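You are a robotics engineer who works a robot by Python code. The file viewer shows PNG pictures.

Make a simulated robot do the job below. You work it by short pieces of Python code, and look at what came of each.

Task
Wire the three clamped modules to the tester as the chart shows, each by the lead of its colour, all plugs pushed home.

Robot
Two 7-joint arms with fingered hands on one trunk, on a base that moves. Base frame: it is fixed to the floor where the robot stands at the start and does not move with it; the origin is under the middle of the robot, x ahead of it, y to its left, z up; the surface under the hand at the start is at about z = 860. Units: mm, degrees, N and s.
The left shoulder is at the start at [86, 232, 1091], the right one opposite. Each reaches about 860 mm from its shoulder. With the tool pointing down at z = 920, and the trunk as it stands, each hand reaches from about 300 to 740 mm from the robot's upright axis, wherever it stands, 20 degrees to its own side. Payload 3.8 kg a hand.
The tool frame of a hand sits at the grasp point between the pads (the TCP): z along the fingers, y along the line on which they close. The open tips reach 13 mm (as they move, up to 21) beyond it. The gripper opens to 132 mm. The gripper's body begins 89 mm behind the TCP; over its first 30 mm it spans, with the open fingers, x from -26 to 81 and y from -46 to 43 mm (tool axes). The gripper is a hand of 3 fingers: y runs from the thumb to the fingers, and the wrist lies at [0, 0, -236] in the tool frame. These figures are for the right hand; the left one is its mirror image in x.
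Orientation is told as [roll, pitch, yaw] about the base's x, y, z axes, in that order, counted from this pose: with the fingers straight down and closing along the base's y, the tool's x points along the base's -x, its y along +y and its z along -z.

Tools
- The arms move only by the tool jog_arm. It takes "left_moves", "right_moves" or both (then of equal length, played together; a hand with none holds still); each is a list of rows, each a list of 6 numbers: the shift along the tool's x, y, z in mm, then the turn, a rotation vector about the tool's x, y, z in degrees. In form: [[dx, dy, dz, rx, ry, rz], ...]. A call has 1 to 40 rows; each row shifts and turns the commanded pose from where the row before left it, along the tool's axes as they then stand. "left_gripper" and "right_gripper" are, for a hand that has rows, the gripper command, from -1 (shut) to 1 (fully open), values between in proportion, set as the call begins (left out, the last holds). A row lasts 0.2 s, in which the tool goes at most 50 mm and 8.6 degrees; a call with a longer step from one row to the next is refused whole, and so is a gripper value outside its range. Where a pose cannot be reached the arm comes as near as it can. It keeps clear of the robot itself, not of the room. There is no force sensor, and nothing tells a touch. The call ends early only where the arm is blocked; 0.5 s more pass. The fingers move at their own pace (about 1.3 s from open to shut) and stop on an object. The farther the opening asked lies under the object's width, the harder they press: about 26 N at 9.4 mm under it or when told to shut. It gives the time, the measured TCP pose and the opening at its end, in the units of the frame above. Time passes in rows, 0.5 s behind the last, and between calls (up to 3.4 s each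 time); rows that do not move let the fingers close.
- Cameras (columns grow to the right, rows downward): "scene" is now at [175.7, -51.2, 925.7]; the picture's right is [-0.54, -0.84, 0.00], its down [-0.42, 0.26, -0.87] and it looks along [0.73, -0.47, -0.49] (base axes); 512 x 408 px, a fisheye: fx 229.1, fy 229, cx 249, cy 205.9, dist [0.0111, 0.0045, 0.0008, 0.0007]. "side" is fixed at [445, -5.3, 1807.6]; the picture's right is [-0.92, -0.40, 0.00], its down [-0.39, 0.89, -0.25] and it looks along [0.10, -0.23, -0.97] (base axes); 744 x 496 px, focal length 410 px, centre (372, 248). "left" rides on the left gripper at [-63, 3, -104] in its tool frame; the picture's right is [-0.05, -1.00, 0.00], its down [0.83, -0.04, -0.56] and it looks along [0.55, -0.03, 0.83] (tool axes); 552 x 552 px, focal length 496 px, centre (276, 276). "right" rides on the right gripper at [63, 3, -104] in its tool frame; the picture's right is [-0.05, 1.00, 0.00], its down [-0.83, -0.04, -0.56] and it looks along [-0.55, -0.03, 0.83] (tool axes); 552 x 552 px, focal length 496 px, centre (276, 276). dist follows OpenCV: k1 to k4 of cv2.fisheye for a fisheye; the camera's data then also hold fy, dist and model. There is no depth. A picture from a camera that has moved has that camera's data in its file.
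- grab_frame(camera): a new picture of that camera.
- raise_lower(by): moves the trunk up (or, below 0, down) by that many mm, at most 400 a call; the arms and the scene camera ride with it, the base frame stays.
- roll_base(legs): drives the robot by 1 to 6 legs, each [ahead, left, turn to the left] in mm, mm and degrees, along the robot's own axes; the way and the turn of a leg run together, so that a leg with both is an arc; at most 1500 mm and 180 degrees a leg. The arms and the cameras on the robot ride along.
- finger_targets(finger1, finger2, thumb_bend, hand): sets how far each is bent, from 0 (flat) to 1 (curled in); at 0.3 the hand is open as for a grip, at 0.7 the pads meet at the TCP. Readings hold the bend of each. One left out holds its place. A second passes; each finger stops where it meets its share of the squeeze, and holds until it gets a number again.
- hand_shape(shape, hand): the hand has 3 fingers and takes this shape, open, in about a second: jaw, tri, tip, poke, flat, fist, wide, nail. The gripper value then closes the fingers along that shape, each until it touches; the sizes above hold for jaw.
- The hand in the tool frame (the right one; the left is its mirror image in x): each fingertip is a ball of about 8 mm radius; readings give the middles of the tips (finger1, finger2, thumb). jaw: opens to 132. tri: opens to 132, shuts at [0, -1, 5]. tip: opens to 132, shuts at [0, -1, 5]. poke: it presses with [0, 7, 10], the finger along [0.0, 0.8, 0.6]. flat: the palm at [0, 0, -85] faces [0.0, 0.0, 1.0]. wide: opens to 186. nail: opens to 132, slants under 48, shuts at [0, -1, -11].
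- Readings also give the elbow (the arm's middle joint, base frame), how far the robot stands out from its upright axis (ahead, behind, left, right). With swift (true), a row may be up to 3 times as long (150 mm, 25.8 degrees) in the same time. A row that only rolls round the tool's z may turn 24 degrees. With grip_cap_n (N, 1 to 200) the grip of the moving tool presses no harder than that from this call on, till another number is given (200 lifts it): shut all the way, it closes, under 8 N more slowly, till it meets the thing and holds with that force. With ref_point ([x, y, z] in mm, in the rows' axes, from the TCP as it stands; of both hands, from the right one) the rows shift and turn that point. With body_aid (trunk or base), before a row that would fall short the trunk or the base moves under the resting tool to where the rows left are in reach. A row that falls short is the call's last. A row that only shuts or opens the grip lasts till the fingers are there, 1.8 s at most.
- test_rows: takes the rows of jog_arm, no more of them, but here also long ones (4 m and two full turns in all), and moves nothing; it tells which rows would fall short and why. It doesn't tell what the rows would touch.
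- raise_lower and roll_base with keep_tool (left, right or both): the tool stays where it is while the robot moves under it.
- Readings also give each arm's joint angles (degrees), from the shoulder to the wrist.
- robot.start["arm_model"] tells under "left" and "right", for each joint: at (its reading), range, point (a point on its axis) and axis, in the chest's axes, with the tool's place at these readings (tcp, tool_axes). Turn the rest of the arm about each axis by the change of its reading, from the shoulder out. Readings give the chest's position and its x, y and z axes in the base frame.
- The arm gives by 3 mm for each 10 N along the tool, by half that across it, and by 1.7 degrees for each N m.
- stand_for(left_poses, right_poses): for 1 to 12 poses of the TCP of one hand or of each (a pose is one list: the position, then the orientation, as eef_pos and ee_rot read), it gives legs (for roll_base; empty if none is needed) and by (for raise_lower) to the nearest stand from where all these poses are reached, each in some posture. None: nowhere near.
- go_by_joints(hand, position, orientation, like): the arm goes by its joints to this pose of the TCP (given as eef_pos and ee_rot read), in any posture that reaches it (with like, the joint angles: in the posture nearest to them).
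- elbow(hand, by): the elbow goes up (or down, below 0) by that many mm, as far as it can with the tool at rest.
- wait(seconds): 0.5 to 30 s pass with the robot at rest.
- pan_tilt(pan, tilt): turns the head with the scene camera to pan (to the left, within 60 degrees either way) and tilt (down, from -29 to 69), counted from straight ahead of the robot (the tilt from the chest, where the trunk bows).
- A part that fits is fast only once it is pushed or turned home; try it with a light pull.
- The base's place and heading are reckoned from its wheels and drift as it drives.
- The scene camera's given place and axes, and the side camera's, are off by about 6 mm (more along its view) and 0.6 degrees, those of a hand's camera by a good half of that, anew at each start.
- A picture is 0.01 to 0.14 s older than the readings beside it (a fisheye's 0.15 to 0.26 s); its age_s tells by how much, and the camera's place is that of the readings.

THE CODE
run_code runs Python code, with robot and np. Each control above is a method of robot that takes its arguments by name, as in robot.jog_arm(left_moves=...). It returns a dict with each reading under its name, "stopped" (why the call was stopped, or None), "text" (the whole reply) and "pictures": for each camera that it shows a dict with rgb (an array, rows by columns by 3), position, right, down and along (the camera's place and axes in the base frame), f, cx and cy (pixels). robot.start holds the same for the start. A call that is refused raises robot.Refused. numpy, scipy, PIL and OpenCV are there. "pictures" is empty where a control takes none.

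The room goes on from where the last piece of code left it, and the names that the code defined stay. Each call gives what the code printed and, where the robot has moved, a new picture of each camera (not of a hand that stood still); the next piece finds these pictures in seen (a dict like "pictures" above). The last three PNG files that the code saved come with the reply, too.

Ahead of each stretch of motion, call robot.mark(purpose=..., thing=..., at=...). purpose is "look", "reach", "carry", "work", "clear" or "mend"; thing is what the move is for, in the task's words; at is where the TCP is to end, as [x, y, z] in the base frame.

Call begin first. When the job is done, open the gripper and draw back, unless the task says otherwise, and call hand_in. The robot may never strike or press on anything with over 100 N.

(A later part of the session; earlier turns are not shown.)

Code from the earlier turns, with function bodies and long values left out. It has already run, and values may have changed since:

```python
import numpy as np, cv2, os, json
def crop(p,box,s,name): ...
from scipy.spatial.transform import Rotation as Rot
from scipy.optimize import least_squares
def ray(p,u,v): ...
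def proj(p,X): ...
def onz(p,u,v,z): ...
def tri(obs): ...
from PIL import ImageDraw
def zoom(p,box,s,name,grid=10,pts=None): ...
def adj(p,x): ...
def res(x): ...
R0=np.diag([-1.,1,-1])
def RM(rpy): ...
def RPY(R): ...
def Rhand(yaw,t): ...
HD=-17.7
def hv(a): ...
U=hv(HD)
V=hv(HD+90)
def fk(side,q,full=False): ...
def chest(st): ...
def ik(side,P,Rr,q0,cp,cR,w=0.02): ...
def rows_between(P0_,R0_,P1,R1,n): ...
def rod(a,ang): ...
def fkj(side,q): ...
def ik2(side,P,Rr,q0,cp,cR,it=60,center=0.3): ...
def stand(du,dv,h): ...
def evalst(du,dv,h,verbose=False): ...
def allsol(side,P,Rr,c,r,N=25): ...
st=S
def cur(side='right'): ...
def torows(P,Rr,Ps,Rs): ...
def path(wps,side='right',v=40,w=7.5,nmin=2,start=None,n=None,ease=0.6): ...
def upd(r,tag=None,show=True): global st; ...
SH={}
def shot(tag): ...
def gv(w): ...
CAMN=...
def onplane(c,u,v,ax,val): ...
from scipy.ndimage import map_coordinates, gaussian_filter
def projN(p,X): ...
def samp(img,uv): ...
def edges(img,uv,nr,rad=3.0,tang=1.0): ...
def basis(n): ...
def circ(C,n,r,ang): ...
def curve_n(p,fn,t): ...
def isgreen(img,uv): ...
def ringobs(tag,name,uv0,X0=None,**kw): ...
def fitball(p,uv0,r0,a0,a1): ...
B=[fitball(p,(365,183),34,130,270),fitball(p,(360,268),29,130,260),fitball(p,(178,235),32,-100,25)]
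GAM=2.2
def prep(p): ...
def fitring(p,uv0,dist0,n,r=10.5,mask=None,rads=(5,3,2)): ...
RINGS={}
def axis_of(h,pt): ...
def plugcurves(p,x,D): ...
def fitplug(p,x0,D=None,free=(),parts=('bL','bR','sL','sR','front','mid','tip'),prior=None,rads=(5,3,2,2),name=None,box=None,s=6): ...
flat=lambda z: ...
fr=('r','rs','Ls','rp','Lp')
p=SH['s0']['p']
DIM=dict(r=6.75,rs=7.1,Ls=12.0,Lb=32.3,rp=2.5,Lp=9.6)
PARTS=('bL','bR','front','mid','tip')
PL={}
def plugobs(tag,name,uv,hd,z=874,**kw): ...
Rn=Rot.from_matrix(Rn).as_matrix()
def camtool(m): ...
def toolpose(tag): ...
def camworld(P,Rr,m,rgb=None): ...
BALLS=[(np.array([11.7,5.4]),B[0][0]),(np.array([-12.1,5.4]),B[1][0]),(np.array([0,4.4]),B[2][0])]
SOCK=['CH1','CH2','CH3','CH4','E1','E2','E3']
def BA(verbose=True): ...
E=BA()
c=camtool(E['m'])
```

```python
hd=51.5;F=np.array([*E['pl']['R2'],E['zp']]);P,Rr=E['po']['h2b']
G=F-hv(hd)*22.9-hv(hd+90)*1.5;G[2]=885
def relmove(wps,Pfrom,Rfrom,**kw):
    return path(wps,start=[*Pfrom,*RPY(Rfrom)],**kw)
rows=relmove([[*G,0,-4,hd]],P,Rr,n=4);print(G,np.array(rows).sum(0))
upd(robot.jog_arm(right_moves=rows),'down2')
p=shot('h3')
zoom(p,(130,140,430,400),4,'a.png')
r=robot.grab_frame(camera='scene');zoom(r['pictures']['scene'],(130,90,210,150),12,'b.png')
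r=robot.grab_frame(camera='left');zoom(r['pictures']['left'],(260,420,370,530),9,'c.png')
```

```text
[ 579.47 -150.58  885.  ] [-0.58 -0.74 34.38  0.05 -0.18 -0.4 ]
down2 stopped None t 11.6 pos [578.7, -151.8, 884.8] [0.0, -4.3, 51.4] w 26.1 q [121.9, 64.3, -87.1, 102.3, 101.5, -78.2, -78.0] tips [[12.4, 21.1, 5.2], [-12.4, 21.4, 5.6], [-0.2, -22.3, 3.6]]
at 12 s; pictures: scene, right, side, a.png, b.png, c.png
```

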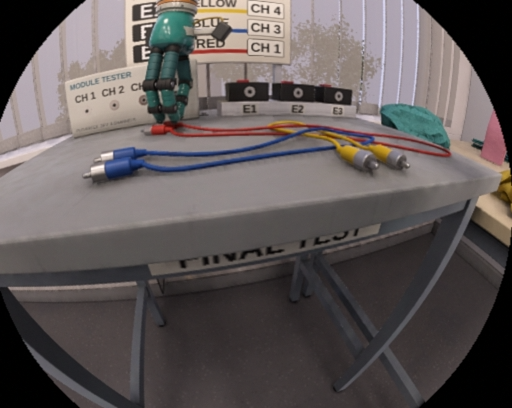

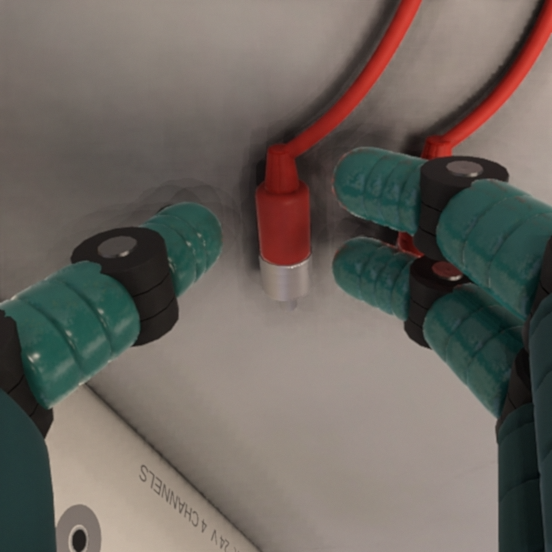

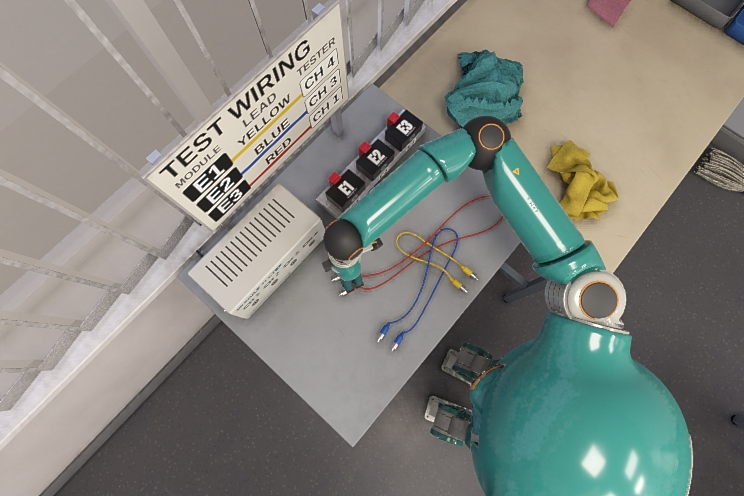

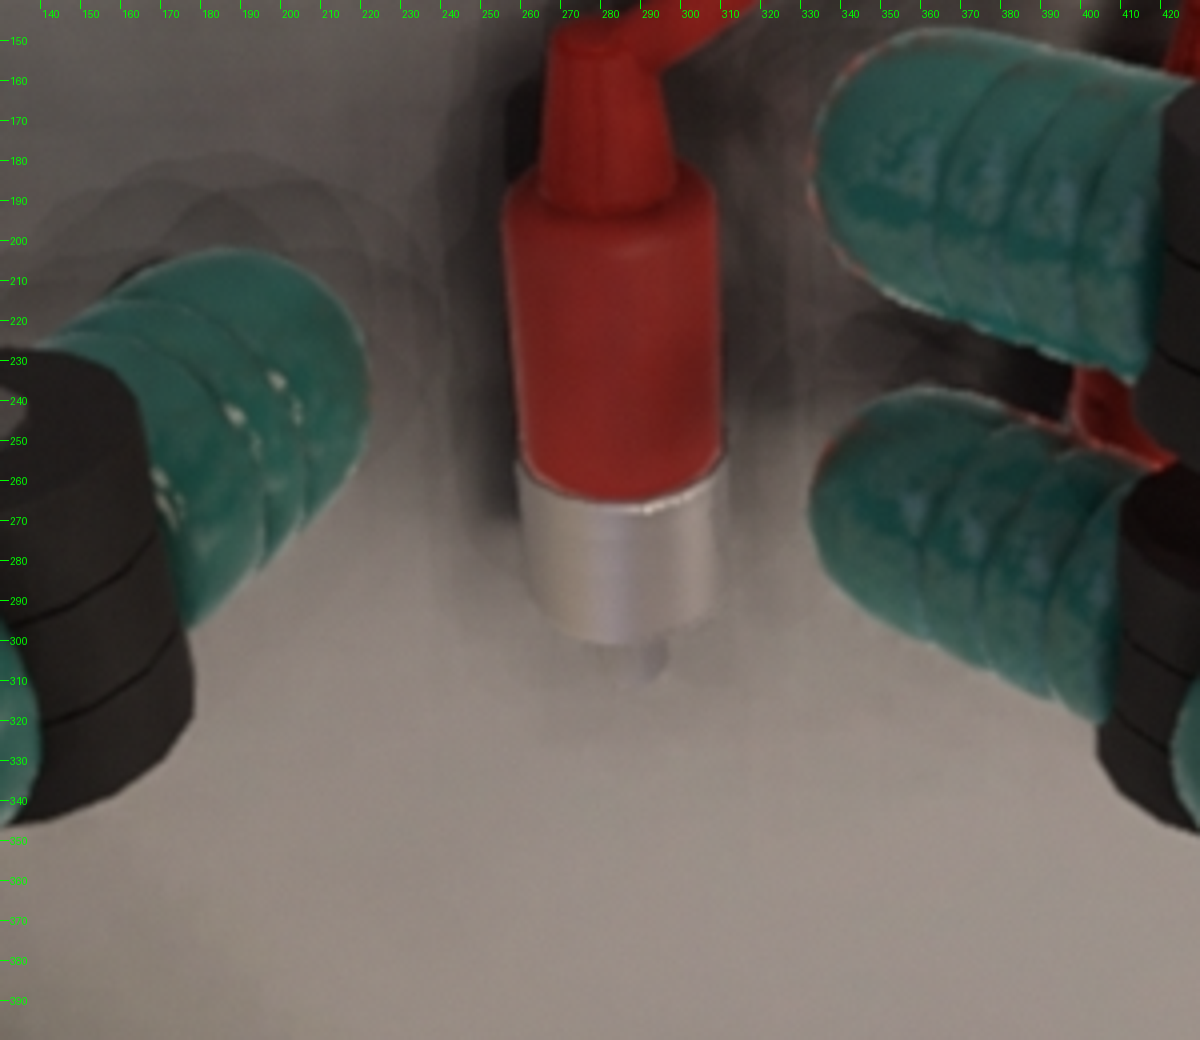

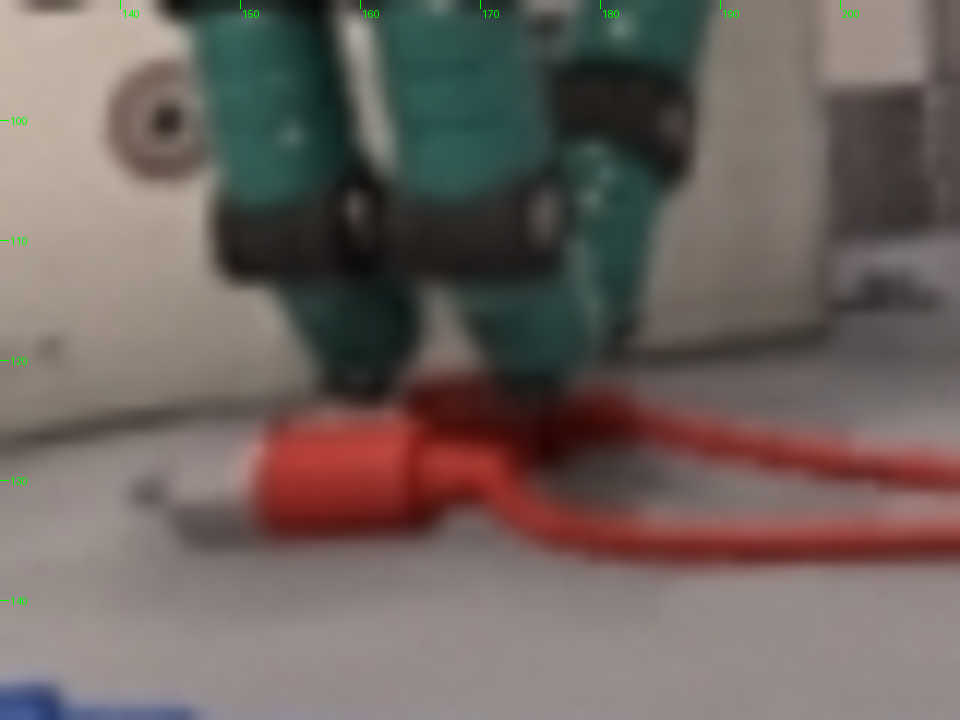

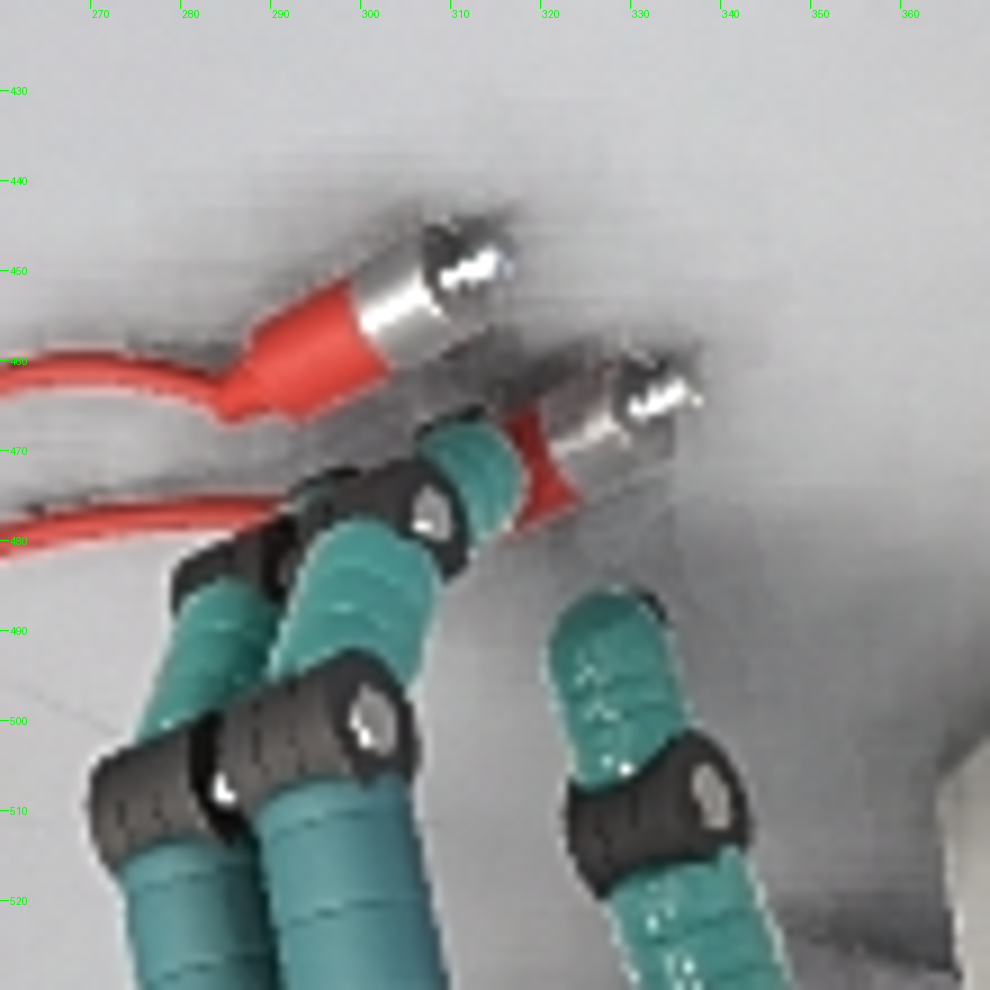

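```python
p=SH['h3']['p']
B3=[fitball(p,(366,182),33,130,270),fitball(p,(361,267),29,130,260),fitball(p,(187,238),35,-100,25)]
for b in B3: print(b)
plugobs('h3','R2',(286.5,287),51,z=873,rads=(4,3,2),parts=('bL','bR','front','mid'))
ringobs('h3','CH3',(79,538),rads=(4,3,2))
c=camtool(E['m'])
for (xx,yy,zz),b in zip(SH['h3']['tips'],B3): print((xx,yy,zz),onplane(c,b[0][0],b[0][1],2,zz))
import inspect
BALLY=[(np.array([12.1,21.1,5.3]),B3[0][0]),(np.array([-12.2,21.3,5.5]),B3[1][0]),(np.array([0,-22.3,3.9]),B3[2][0])]
def BA(verbose=True):
    tags=sorted({t for t,_ in RINGS}|{t for t,_ in PL});pl=sorted({n for _,n in PL});TP={t:toolpose(t) for t in tags}
    x0=np.concatenate([[-3.5,0,0,0,0,0],[1,872,913],[690,120,HD,60],[689,-218,HD,104.4],np.zeros(3),np.concatenate([[v[2][:2] for (t,n),v in PL.items() if n==k][0] for k in pl]),np.zeros(6*len(tags))])
    def socks(x):
        o={}
        for i,n in enumerate(SOCK):
            g=x[9:13] if i<4 else x[13:17];k=(1.5-i) if i<4 else (5-i)
            o[n]=U*g[0]+V*g[1]+hv(g[2]+90)*g[3]*k+[0,0,x[8]]
        return o
    i0=20+2*len(pl)
    def poses_(x):
        o={}
        for j,t in enumerate(tags):
            d=x[i0+6*j:i0+6*j+6];P,Rr=TP[t];P=P+d[:3];Rr=Rot.from_rotvec(np.radians(d[3:])).as_matrix()@Rr
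            if t=='s0':
                Rz=Rot.from_euler('z',x[19],degrees=True).as_matrix();P=Rz@P+[x[17],x[18],0];Rr=Rz@Rr
            o[t]=(P,Rr)
        return o
    def f(x):
        so=socks(x);cw={t:camworld(P,Rr,x[:6]) for t,(P,Rr) in poses_(x).items()};r=[]
        for (t,n),(uv,d,e) in RINGS.items():
            if len(e)<45: continue
            r+=list((projN(cw[t],so[n])[0]-uv)/0.2);r.append((np.linalg.norm(so[n]-cw[t]['position'])-d*x[6])/(d*d*2.5e-5))
        for (t,n),(uv,uv2,_) in PL.items():
            k=pl.index(n);r+=list((projN(cw[t],[x[20+2*k],x[21+2*k],x[7]])[0]-uv)/0.5)
        c=camtool(x[:6])
        for q0_,b in BALLY:
            q=onplane(c,b[0],b[1],2,q0_[2]);r+=list((q[:2]-q0_[:2])/0.4)
        r+=list(x[:3]/3)+list(x[3:6]/0.35)+[(x[6]-1)/0.02]+list(x[17:19]/3)+[x[19]/0.3]
        d=x[i0:].reshape(-1,6);r+=list((d[:,:3]/0.55).ravel())+list((d[:,3:]/0.1).ravel())
        return np.array(r)
    s=least_squares(f,x0,loss='soft_l1',f_scale=2);x=s.x;sd_=np.sqrt(np.diag(np.linalg.pinv(s.jac.T@s.jac)))
    if verbose: print('cost',round(s.cost,1),'n',len(s.fun),'\nmount',x[:6],sd_[:6],'\nscale,zplug,zsock',round(x[6],4),x[7:9],sd_[6:9],'\ntester',x[9:13],sd_[9:13],'mod',x[13:17],sd_[13:17],'drift',x[17:20])
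    return dict(m=x[:6],scale=x[6],zp=x[7],so=socks(x),pl={n:x[20+2*k:22+2*k] for k,n in enumerate(pl)},po=poses_(x),hT=x[11],hM=x[15])
E=BA()
P,Rr=E['po']['h3'];print(P,RPY(Rr));F=np.array([*E['pl']['R2'],E['zp']]);print('plug front in tool',Rr.T@(F-P))
c=camtool(E['m'])
for q,b in BALLY: print(q,onplane(c,b[0],b[1],2,q[2]),'rad',b[2]/495.7*((q-c['position'])@c['along']))
for t in('h1','h2b','h3'):
    cw=camworld(*E['po'][t],E['m'],SH[t]['p']['rgb']);print(t,fitplug(cw,[*F,51,0],free=('r','Ls'),parts=('bL','bR','front','mid'),prior=flat(E['zp']),rads=(3,2)))
```

```text
(array([370.45, 182.39,  36.35]), np.float64(0.6225274705103174))
(array([360.77, 267.4 ,  28.4 ]), np.float64(0.5345631232538314))
(array([187.64, 238.38,  34.49]), np.float64(0.2700130866135638))
h3 R2 [ 588.56 -134.42  873.     51.71   -0.01] 0.48
h3 CH3 [ 682.5  -125.36  913.25] uv [ 78.88 540.86] d 184.4 d0 185.9 rms 0.43 38
(np.float64(12.4), np.float64(21.1), np.float64(5.2)) [12.14 21.36  5.2 ]
(np.float64(-12.4), np.float64(21.4), np.float64(5.6)) [-11.74  20.03   5.6 ]
(np.float64(-0.2), np.float64(-22.3), np.float64(3.6)) [  0.58 -23.36   3.6 ]
cost 7.6 n 81 
mount [-3.98 -0.25  0.86 -0.12 -0.04 -0.06] [0.74 0.53 1.2  0.16 0.15 0.28] 
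scale,zplug,zsock 1.0067 [870.82 912.04] [0.01 2.41 1.57] 
tester [691.33 122.61 -17.51  60.45] [1.1  1.51 0.3  0.42] mod [ 691.58 -219.96  -17.68  105.74] [2.   1.42 0.37 0.61] drift [-0.5  -2.17 -0.16]
[ 578.02 -150.99  884.93] [ 0.09 -4.32 51.55]
plug front in tool [-23.82   1.32  15.95]
[12.1 21.1  5.3] [11.81 22.08  5.3 ] rad 8.479484794696821
[-12.2  21.3   5.5] [-11.88  20.81   5.5 ] rad 7.404781464248989
[  0.  -22.3   3.9] [  0.01 -22.53   3.9 ] rad 8.525464883203037
h1 (array([ 592.35, -130.97,  870.82,   51.1 ,   -0.  ,    6.82,   11.67]), 0.40525507389394855, array([0.12, 0.1 , 0.03, 0.34, 0.03, 0.03, 0.1 ]))
h2b (array([ 592.34, -131.09,  870.82,   51.34,    0.  ,    6.87,   11.52]), 0.4247158523056012, array([0.1 , 0.08, 0.03, 0.22, 0.03, 0.02, 0.1 ]))
h3 (array([ 592.5 , -130.88,  870.82,   51.18,   -0.  ,    6.88,   11.9 ]), 0.5372764107222561, array([0.06, 0.08, 0.03, 0.17, 0.03, 0.02, 0.09]))
at 12 s; pictures: none, as the robot has not moved
```

```python
def wrows(d,n=2,Rr=None):
    Rr=cur()[1] if Rr is None else Rr
    return [[float(a) for a in list(Rr.T@np.array(d,float)/n)]+[0.,0.,0.] for i in range(n)]
d=hv(51.3)*1.5+hv(141.3)*1.0+np.array([0,0,-7.0])
upd(robot.jog_arm(right_moves=wrows(d,2)),'down3')
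p=shot('h4')
upd(robot.jog_arm(right_moves=[[0]*6],right_gripper=-1),'grip')
p=shot('g1')
zoom(SH['h4']['p'],(130,140,430,400),4,'a.png')
zoom(p,(130,140,430,400),4,'b.png')
r=robot.grab_frame(camera='left');zoom(r['pictures']['left'],(260,420,370,530),9,'c.png')
```

```text
down3 stopped None t 12.2 pos [577.7, -149.8, 878.9] [0.0, -4.3, 51.4] w 26.1 q [121.3, 63.7, -87.3, 102.2, 100.8, -77.6, -77.6] tips [[12.4, 21.1, 5.2], [-12.4, 21.4, 5.6], [-0.2, -22.3, 3.6]]
grip stopped None t 13.5 pos [578.3, -149.6, 880.2] [-0.1, -4.4, 51.6] w 1.3 q [121.3, 63.8, -87.2, 102.2, 100.8, -77.6, -77.7] tips [[11.0, 8.0, 6.1], [-12.0, 10.3, 6.2], [-0.6, -12.4, 3.9]]
at 14 s; pictures: scene, right, side, a.png, b.png, c.png
```

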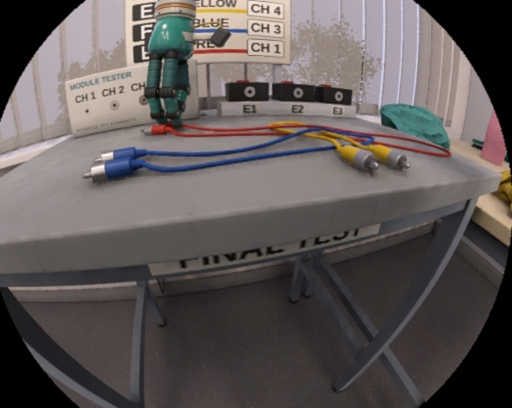

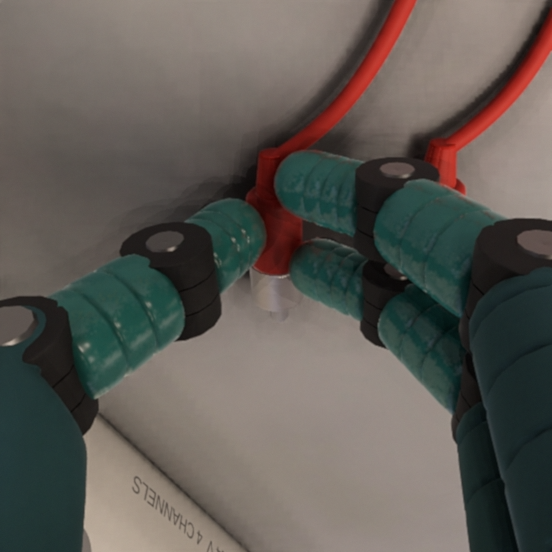

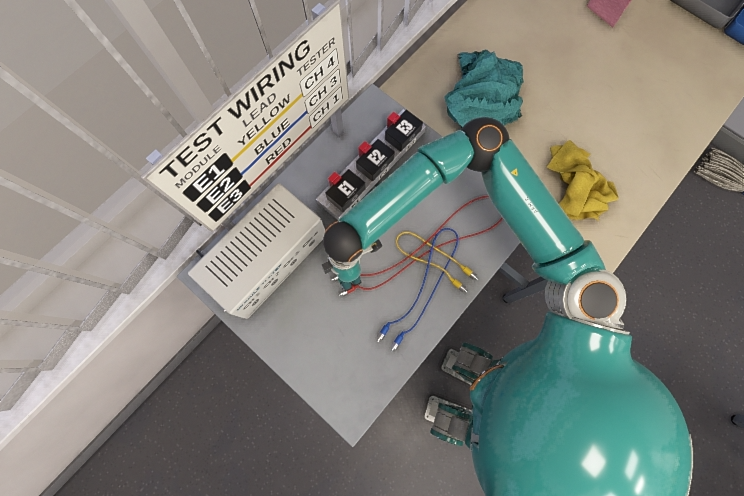

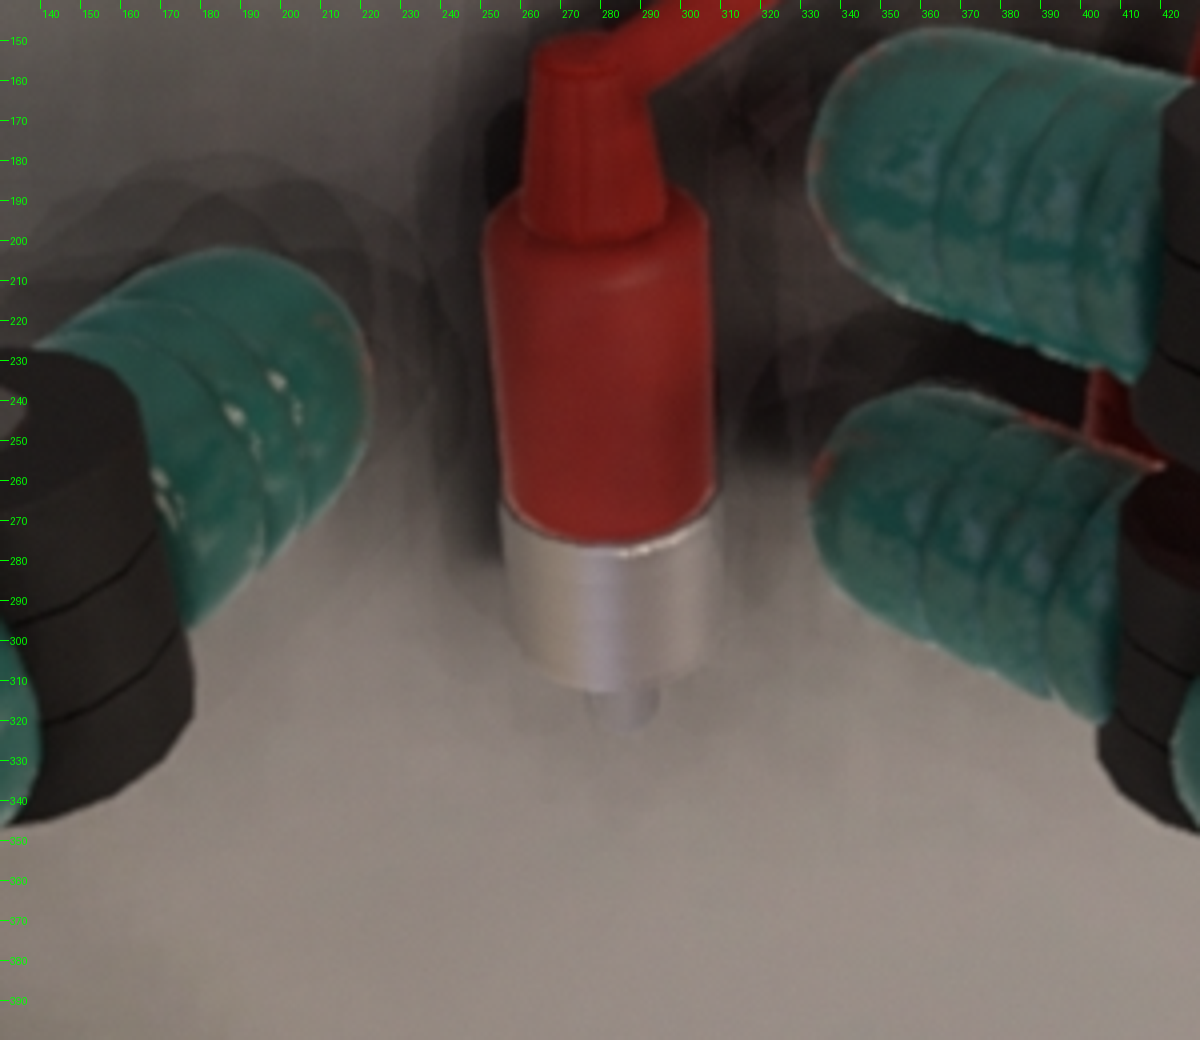

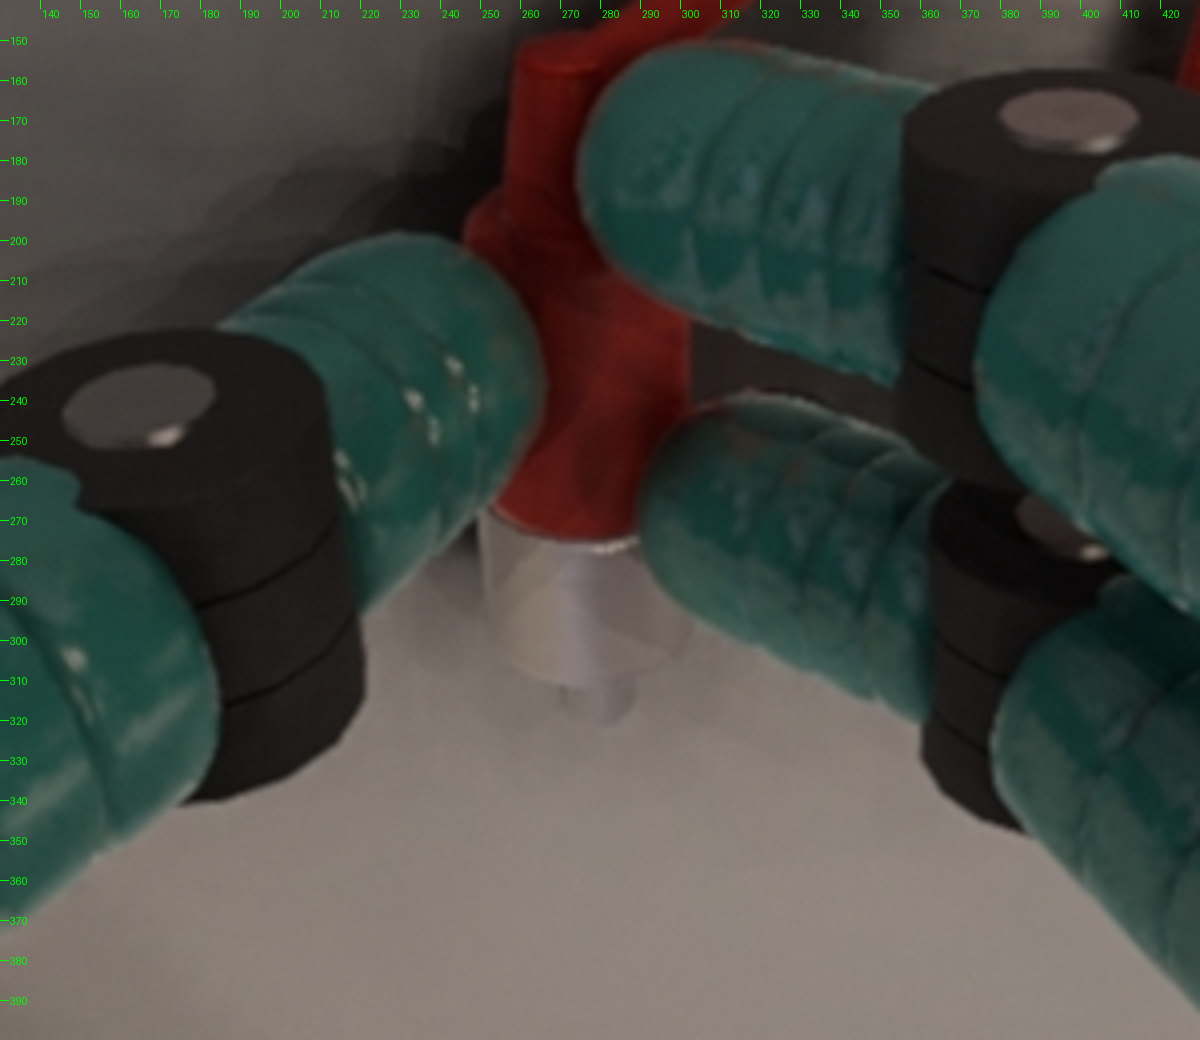

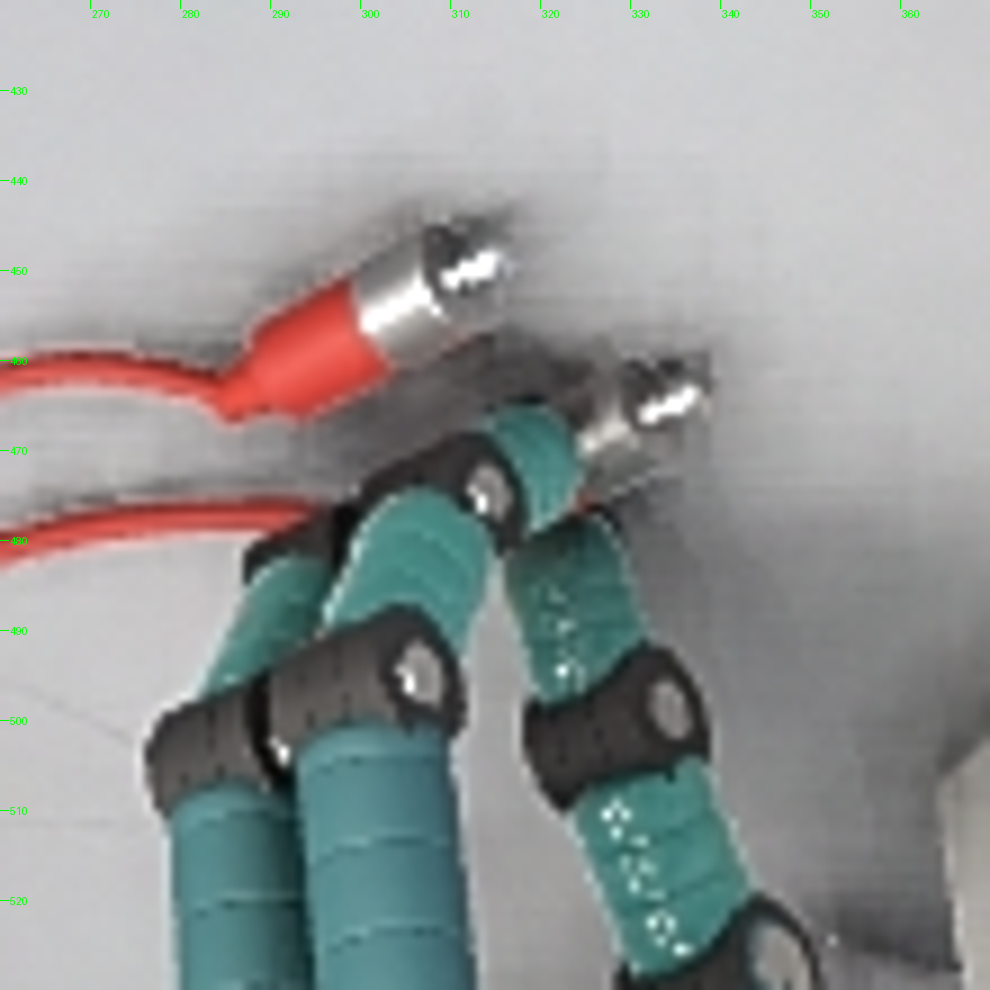

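```python
r=robot.grab_frame(camera='scene');ps=r['pictures']['scene'];print({k:v for k,v in ps.items() if k!='rgb'})
acc=np.asarray(ps['rgb'],float)
for i in range(5): acc+=np.asarray(robot.grab_frame(camera='scene')['pictures']['scene']['rgb'],float)
acc=255*(acc/6/255)**0.6
zoom(acc,(138,100,194,142),20,'a.png',grid=5)
Pq,Rq=cur()
for t in st['right_fingertips']: print(proj(ps,Pq+Rq@np.array(t)))
print(proj(ps,F),proj(ps,F-hv(51.3)*32),proj(ps,[*E['pl']['R1'],E['zp']]),proj(ps,np.array([*E['pl']['R1'],E['zp']])-hv(51.3)*32),[proj(ps,E['so'][n]) for n in SOCK])
c=camtool(E['m'])
for t in('h3','h4'):
    ct={**c,'rgb':SH[t]['p']['rgb']}
    # plug pose in a z-up copy of the tool frame
    cu={k:(R0@v if k in('position','right','down','along') else v) for k,v in ct.items()}
    print(t,fitplug(cu,[23.8,1,-16 if t=='h3' else -10,0,-4],D={**DIM,'r':6.87,'Ls':11.8},parts=('bL','bR','front','mid'),prior=lambda x:np.array([(x[4]+4.3)*10]),rads=(6,3,2)))
for q in ([121.9, 64.3, -87.1, 102.3, 101.5, -78.2, -78.0],[121.3, 63.7, -87.3, 102.2, 100.8, -77.6, -77.6],[121.3, 63.8, -87.2, 102.2, 100.8, -77.6, -77.7]):
    c0,r0=chest(st);print(c0+r0@fk('right',q)[0])
print(st['right_bend'])
```

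```text
{'position': array([227.2, -67.1, 922.5]), 'right': array([-0.53, -0.85, -0.  ]), 'down': array([-0.42,  0.26, -0.87]), 'along': array([ 0.74, -0.46, -0.49]), 'f': 229.1, 'cx': 249.0, 'cy': 205.9, 'fy': 229.0, 'dist': array([0.01, 0.  , 0.  , 0.  ]), 'model': 'fisheye', 'age_s': 0.18}
[175.92 124.22]
[161.51 124.3 ]
[174.3  120.44]
[158.22 126.21] [176.61 125.04] [146.12 131.36] [165.82 130.03] [array([ 85.39, 111.68]), array([113.09, 105.82]), array([142.94, 100.76]), array([174.23,  96.81]), array([249.72,  92.7 ]), array([298.3 ,  94.02]), array([338.85,  97.54])]
h3 (array([ 23.46,   1.13, -15.8 ,  -0.4 ,  -4.3 ]), 0.5286455013344823, array([0.2 , 0.06, 0.3 , 0.17, 0.03]))
h4 (array([22.  ,  0.48, -8.48,  0.11, -4.29]), 0.5950363435398635, array([0.18, 0.07, 0.25, 0.18, 0.03]))
[ 577.32 -153.21  886.04]
[ 577.95 -150.7   879.26]
[ 578.38 -150.96  880.05]
[0.7, 0.68, 0.69]
at 14 s; pictures: a.png
```

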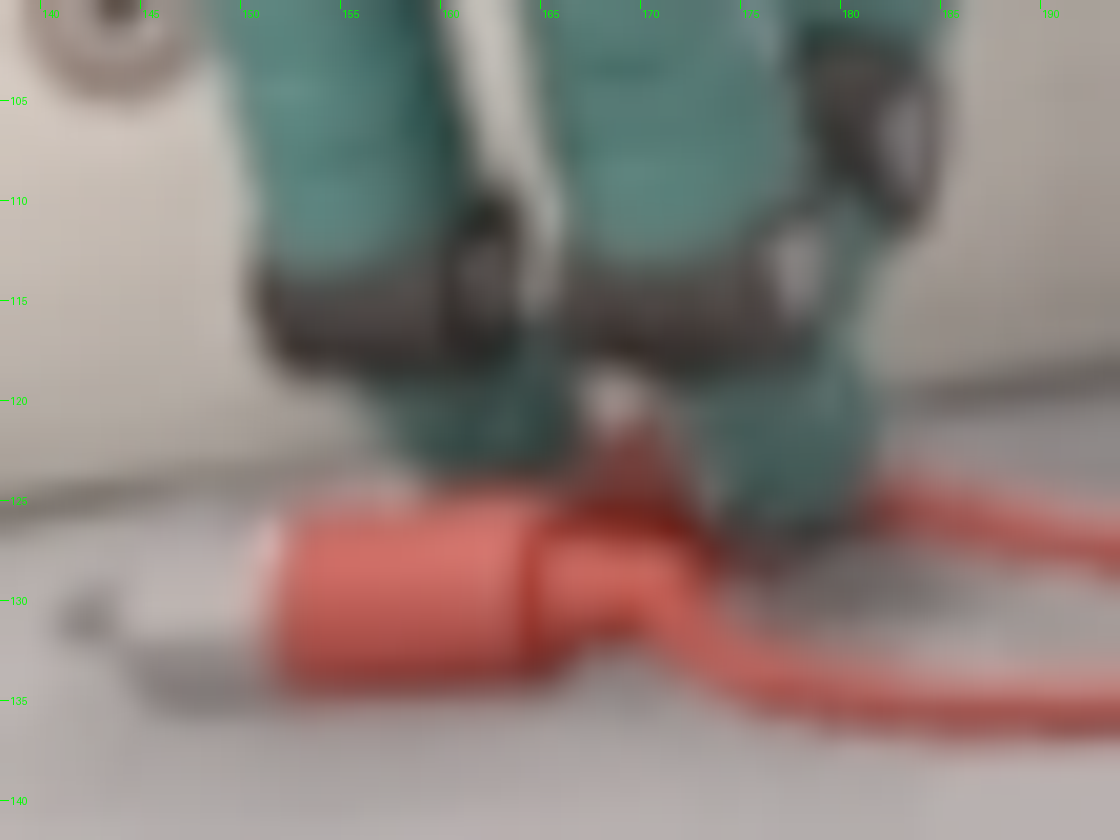

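```python
robot.mark(purpose='mend',thing='red lead',at=[580,-147,873])
upd(robot.jog_arm(right_moves=[[0]*6],right_gripper=gv(23)),'open')
d=hv(51.3)*3.2+hv(141.3)*(-0.5)+np.array([0,0,-6.0])
upd(robot.jog_arm(right_moves=wrows(d,2)),'down4')
p=shot('h5')
def sceneavg(n=5,g=0.65):
    acc=0
    for i in range(n):
        ps=robot.grab_frame(camera='scene')['pictures']['scene'];acc=acc+np.asarray(ps['rgb'],float)
    return {**ps,'rgb':255*(acc/n/255)**g}
zoom(sceneavg(),(138,100,194,142),20,'b.png',grid=5)
zoom(p,(130,140,430,400),4,'a.png')
def camup(tag,m=None):
    c=camtool(E['m'] if m is None else m);cu={k:(R0@v if k in('position','right','down','along') else v) for k,v in c.items()};cu['rgb']=SH[tag]['p']['rgb'];return cu
print(fitplug(camup('h5'),[19,0.5,-3,0,-4],D={**DIM,'r':6.87,'Ls':11.8},parts=('bL','bR','front','mid'),prior=lambda x:np.array([(x[4]+4.3)*10]),rads=(8,5,3,2),name='c.png'))
c0,r0=chest(st);print(c0+r0@fk('right',st['right_joint angles'])[0])
```

```text
open stopped None t 14.7 pos [577.9, -150.6, 878.5] [-0.1, -4.4, 51.5] w 24.3 q [121.3, 63.8, -87.3, 102.2, 100.8, -77.5, -77.7] tips [[12.0, 18.8, 4.8], [-12.4, 18.5, 5.2], [0.0, -20.7, 4.6]]
down4 stopped None t 15.4 pos [580.2, -146.6, 876.3] [-0.1, -4.5, 51.4] w 24.3 q [120.9, 63.0, -87.4, 101.6, 100.5, -77.3, -77.6] tips [[12.0, 18.8, 4.8], [-12.4, 18.5, 5.2], [0.0, -20.7, 4.6]]
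(array([19.07, -1.75, -4.4 , -1.25, -4.28]), 0.46279695708902013, array([0.2 , 0.07, 0.26, 0.18, 0.04]))
[ 579.58 -148.14  875.09]
at 15 s; pictures: scene, right, side, b.png, a.png, c.png
```

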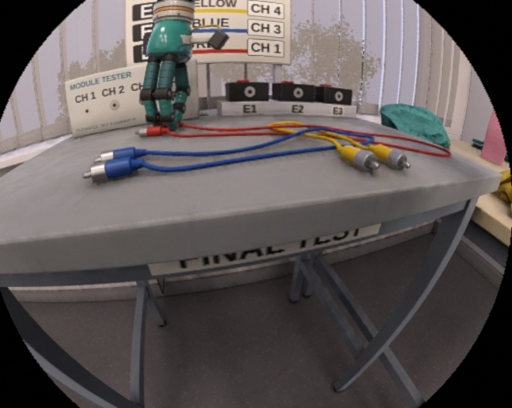

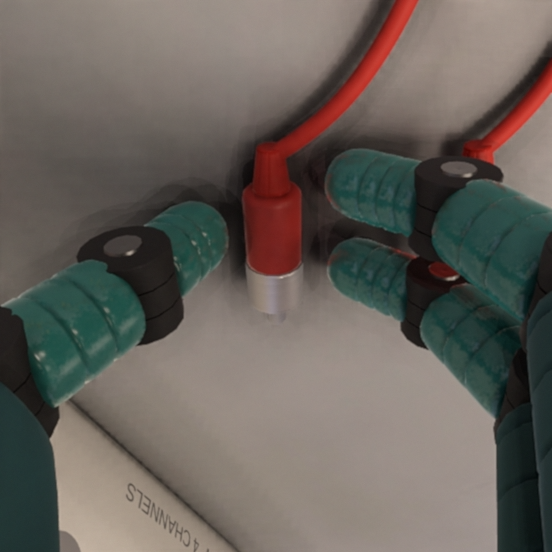

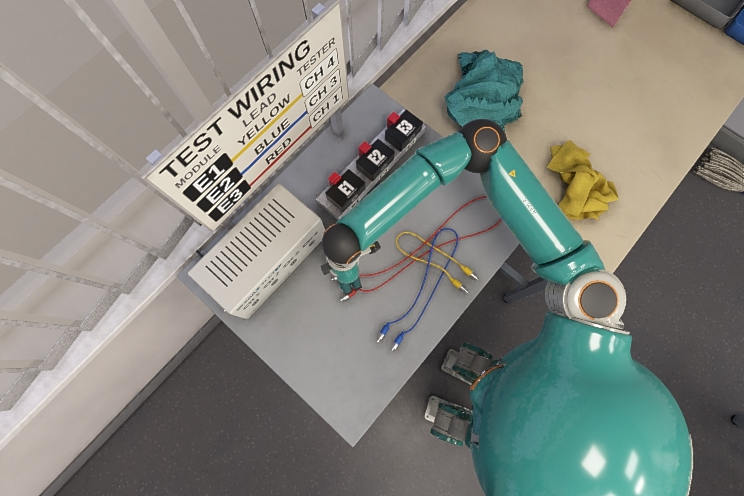

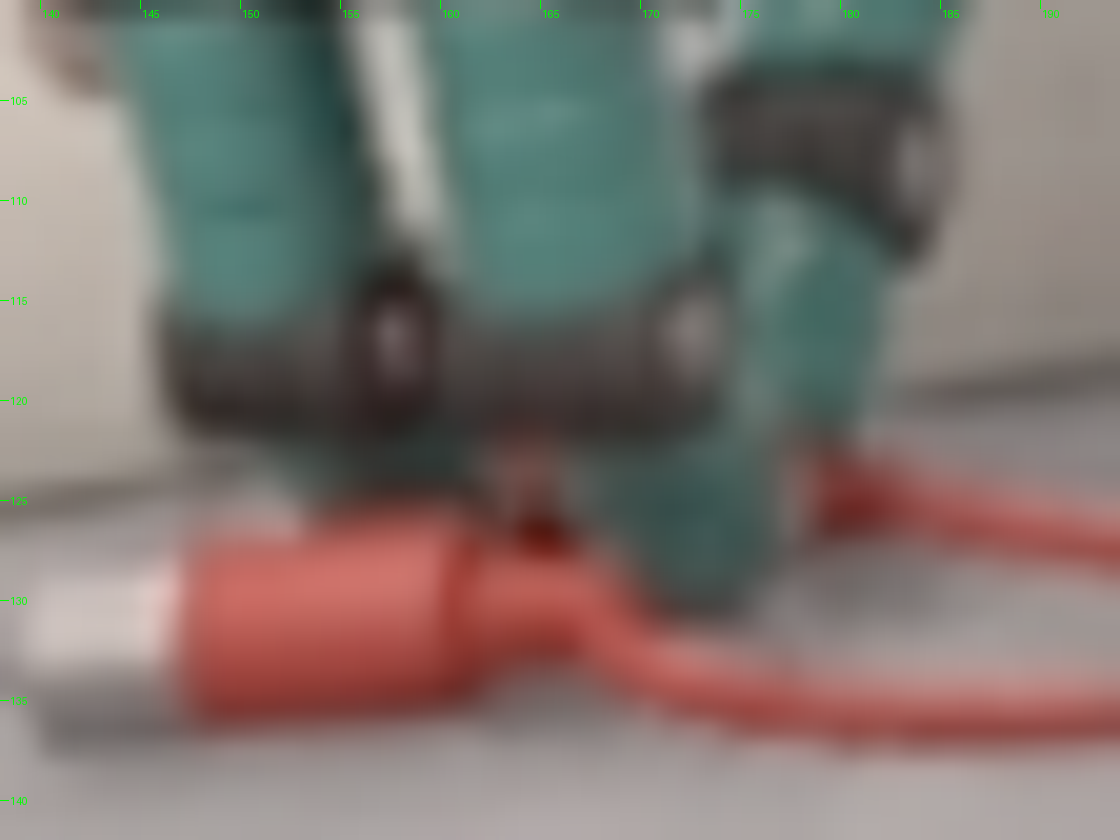

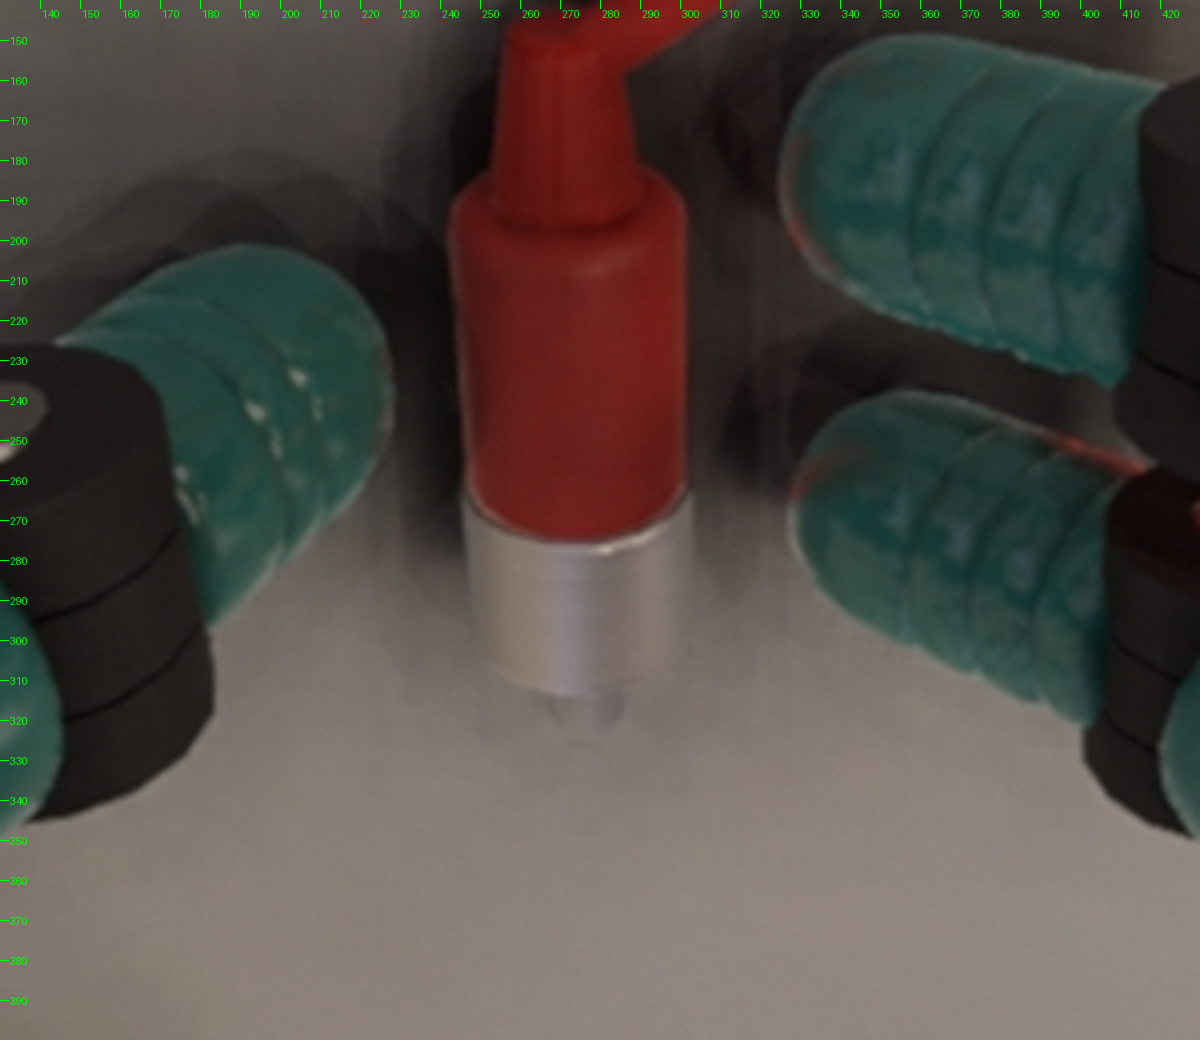

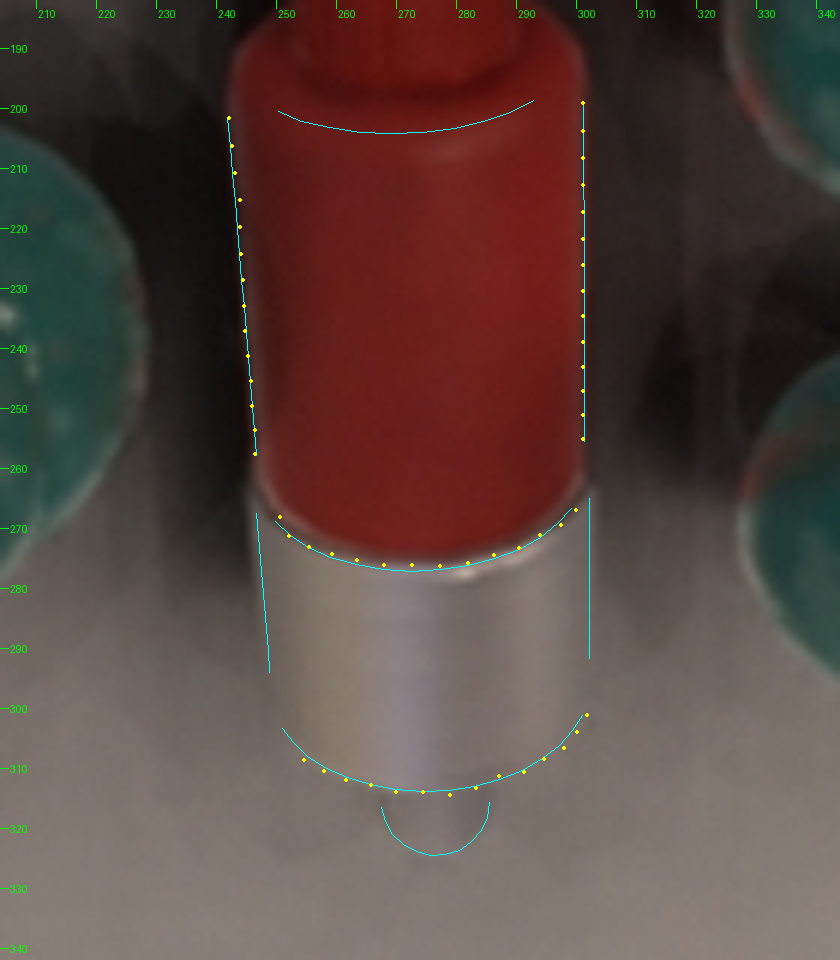

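```python
upd(robot.jog_arm(right_moves=[[0]*6],right_gripper=-1),'grip')
p=shot('g2')
zoom(p,(130,140,430,400),4,'a.png')
zoom(sceneavg(),(138,100,194,142),20,'b.png',grid=5)
c0,r0=chest(st);print(c0+r0@fk('right',st['right_joint angles'])[0],st['right_bend'])
```

```text
grip stopped None t 16.5 pos [579.3, -146.8, 876.1] [0.2, -4.4, 51.4] w 10.7 q [120.9, 63.0, -87.3, 101.6, 100.5, -77.3, -77.6] tips [[12.1, 13.4, 4.1], [-12.3, 13.1, 5.5], [0.1, -13.5, 4.2]]
[ 579.82 -147.48  875.48] [0.67, 0.67, 0.67]
at 17 s; pictures: scene, right, side, k_g2.png, a.png, b.png
```

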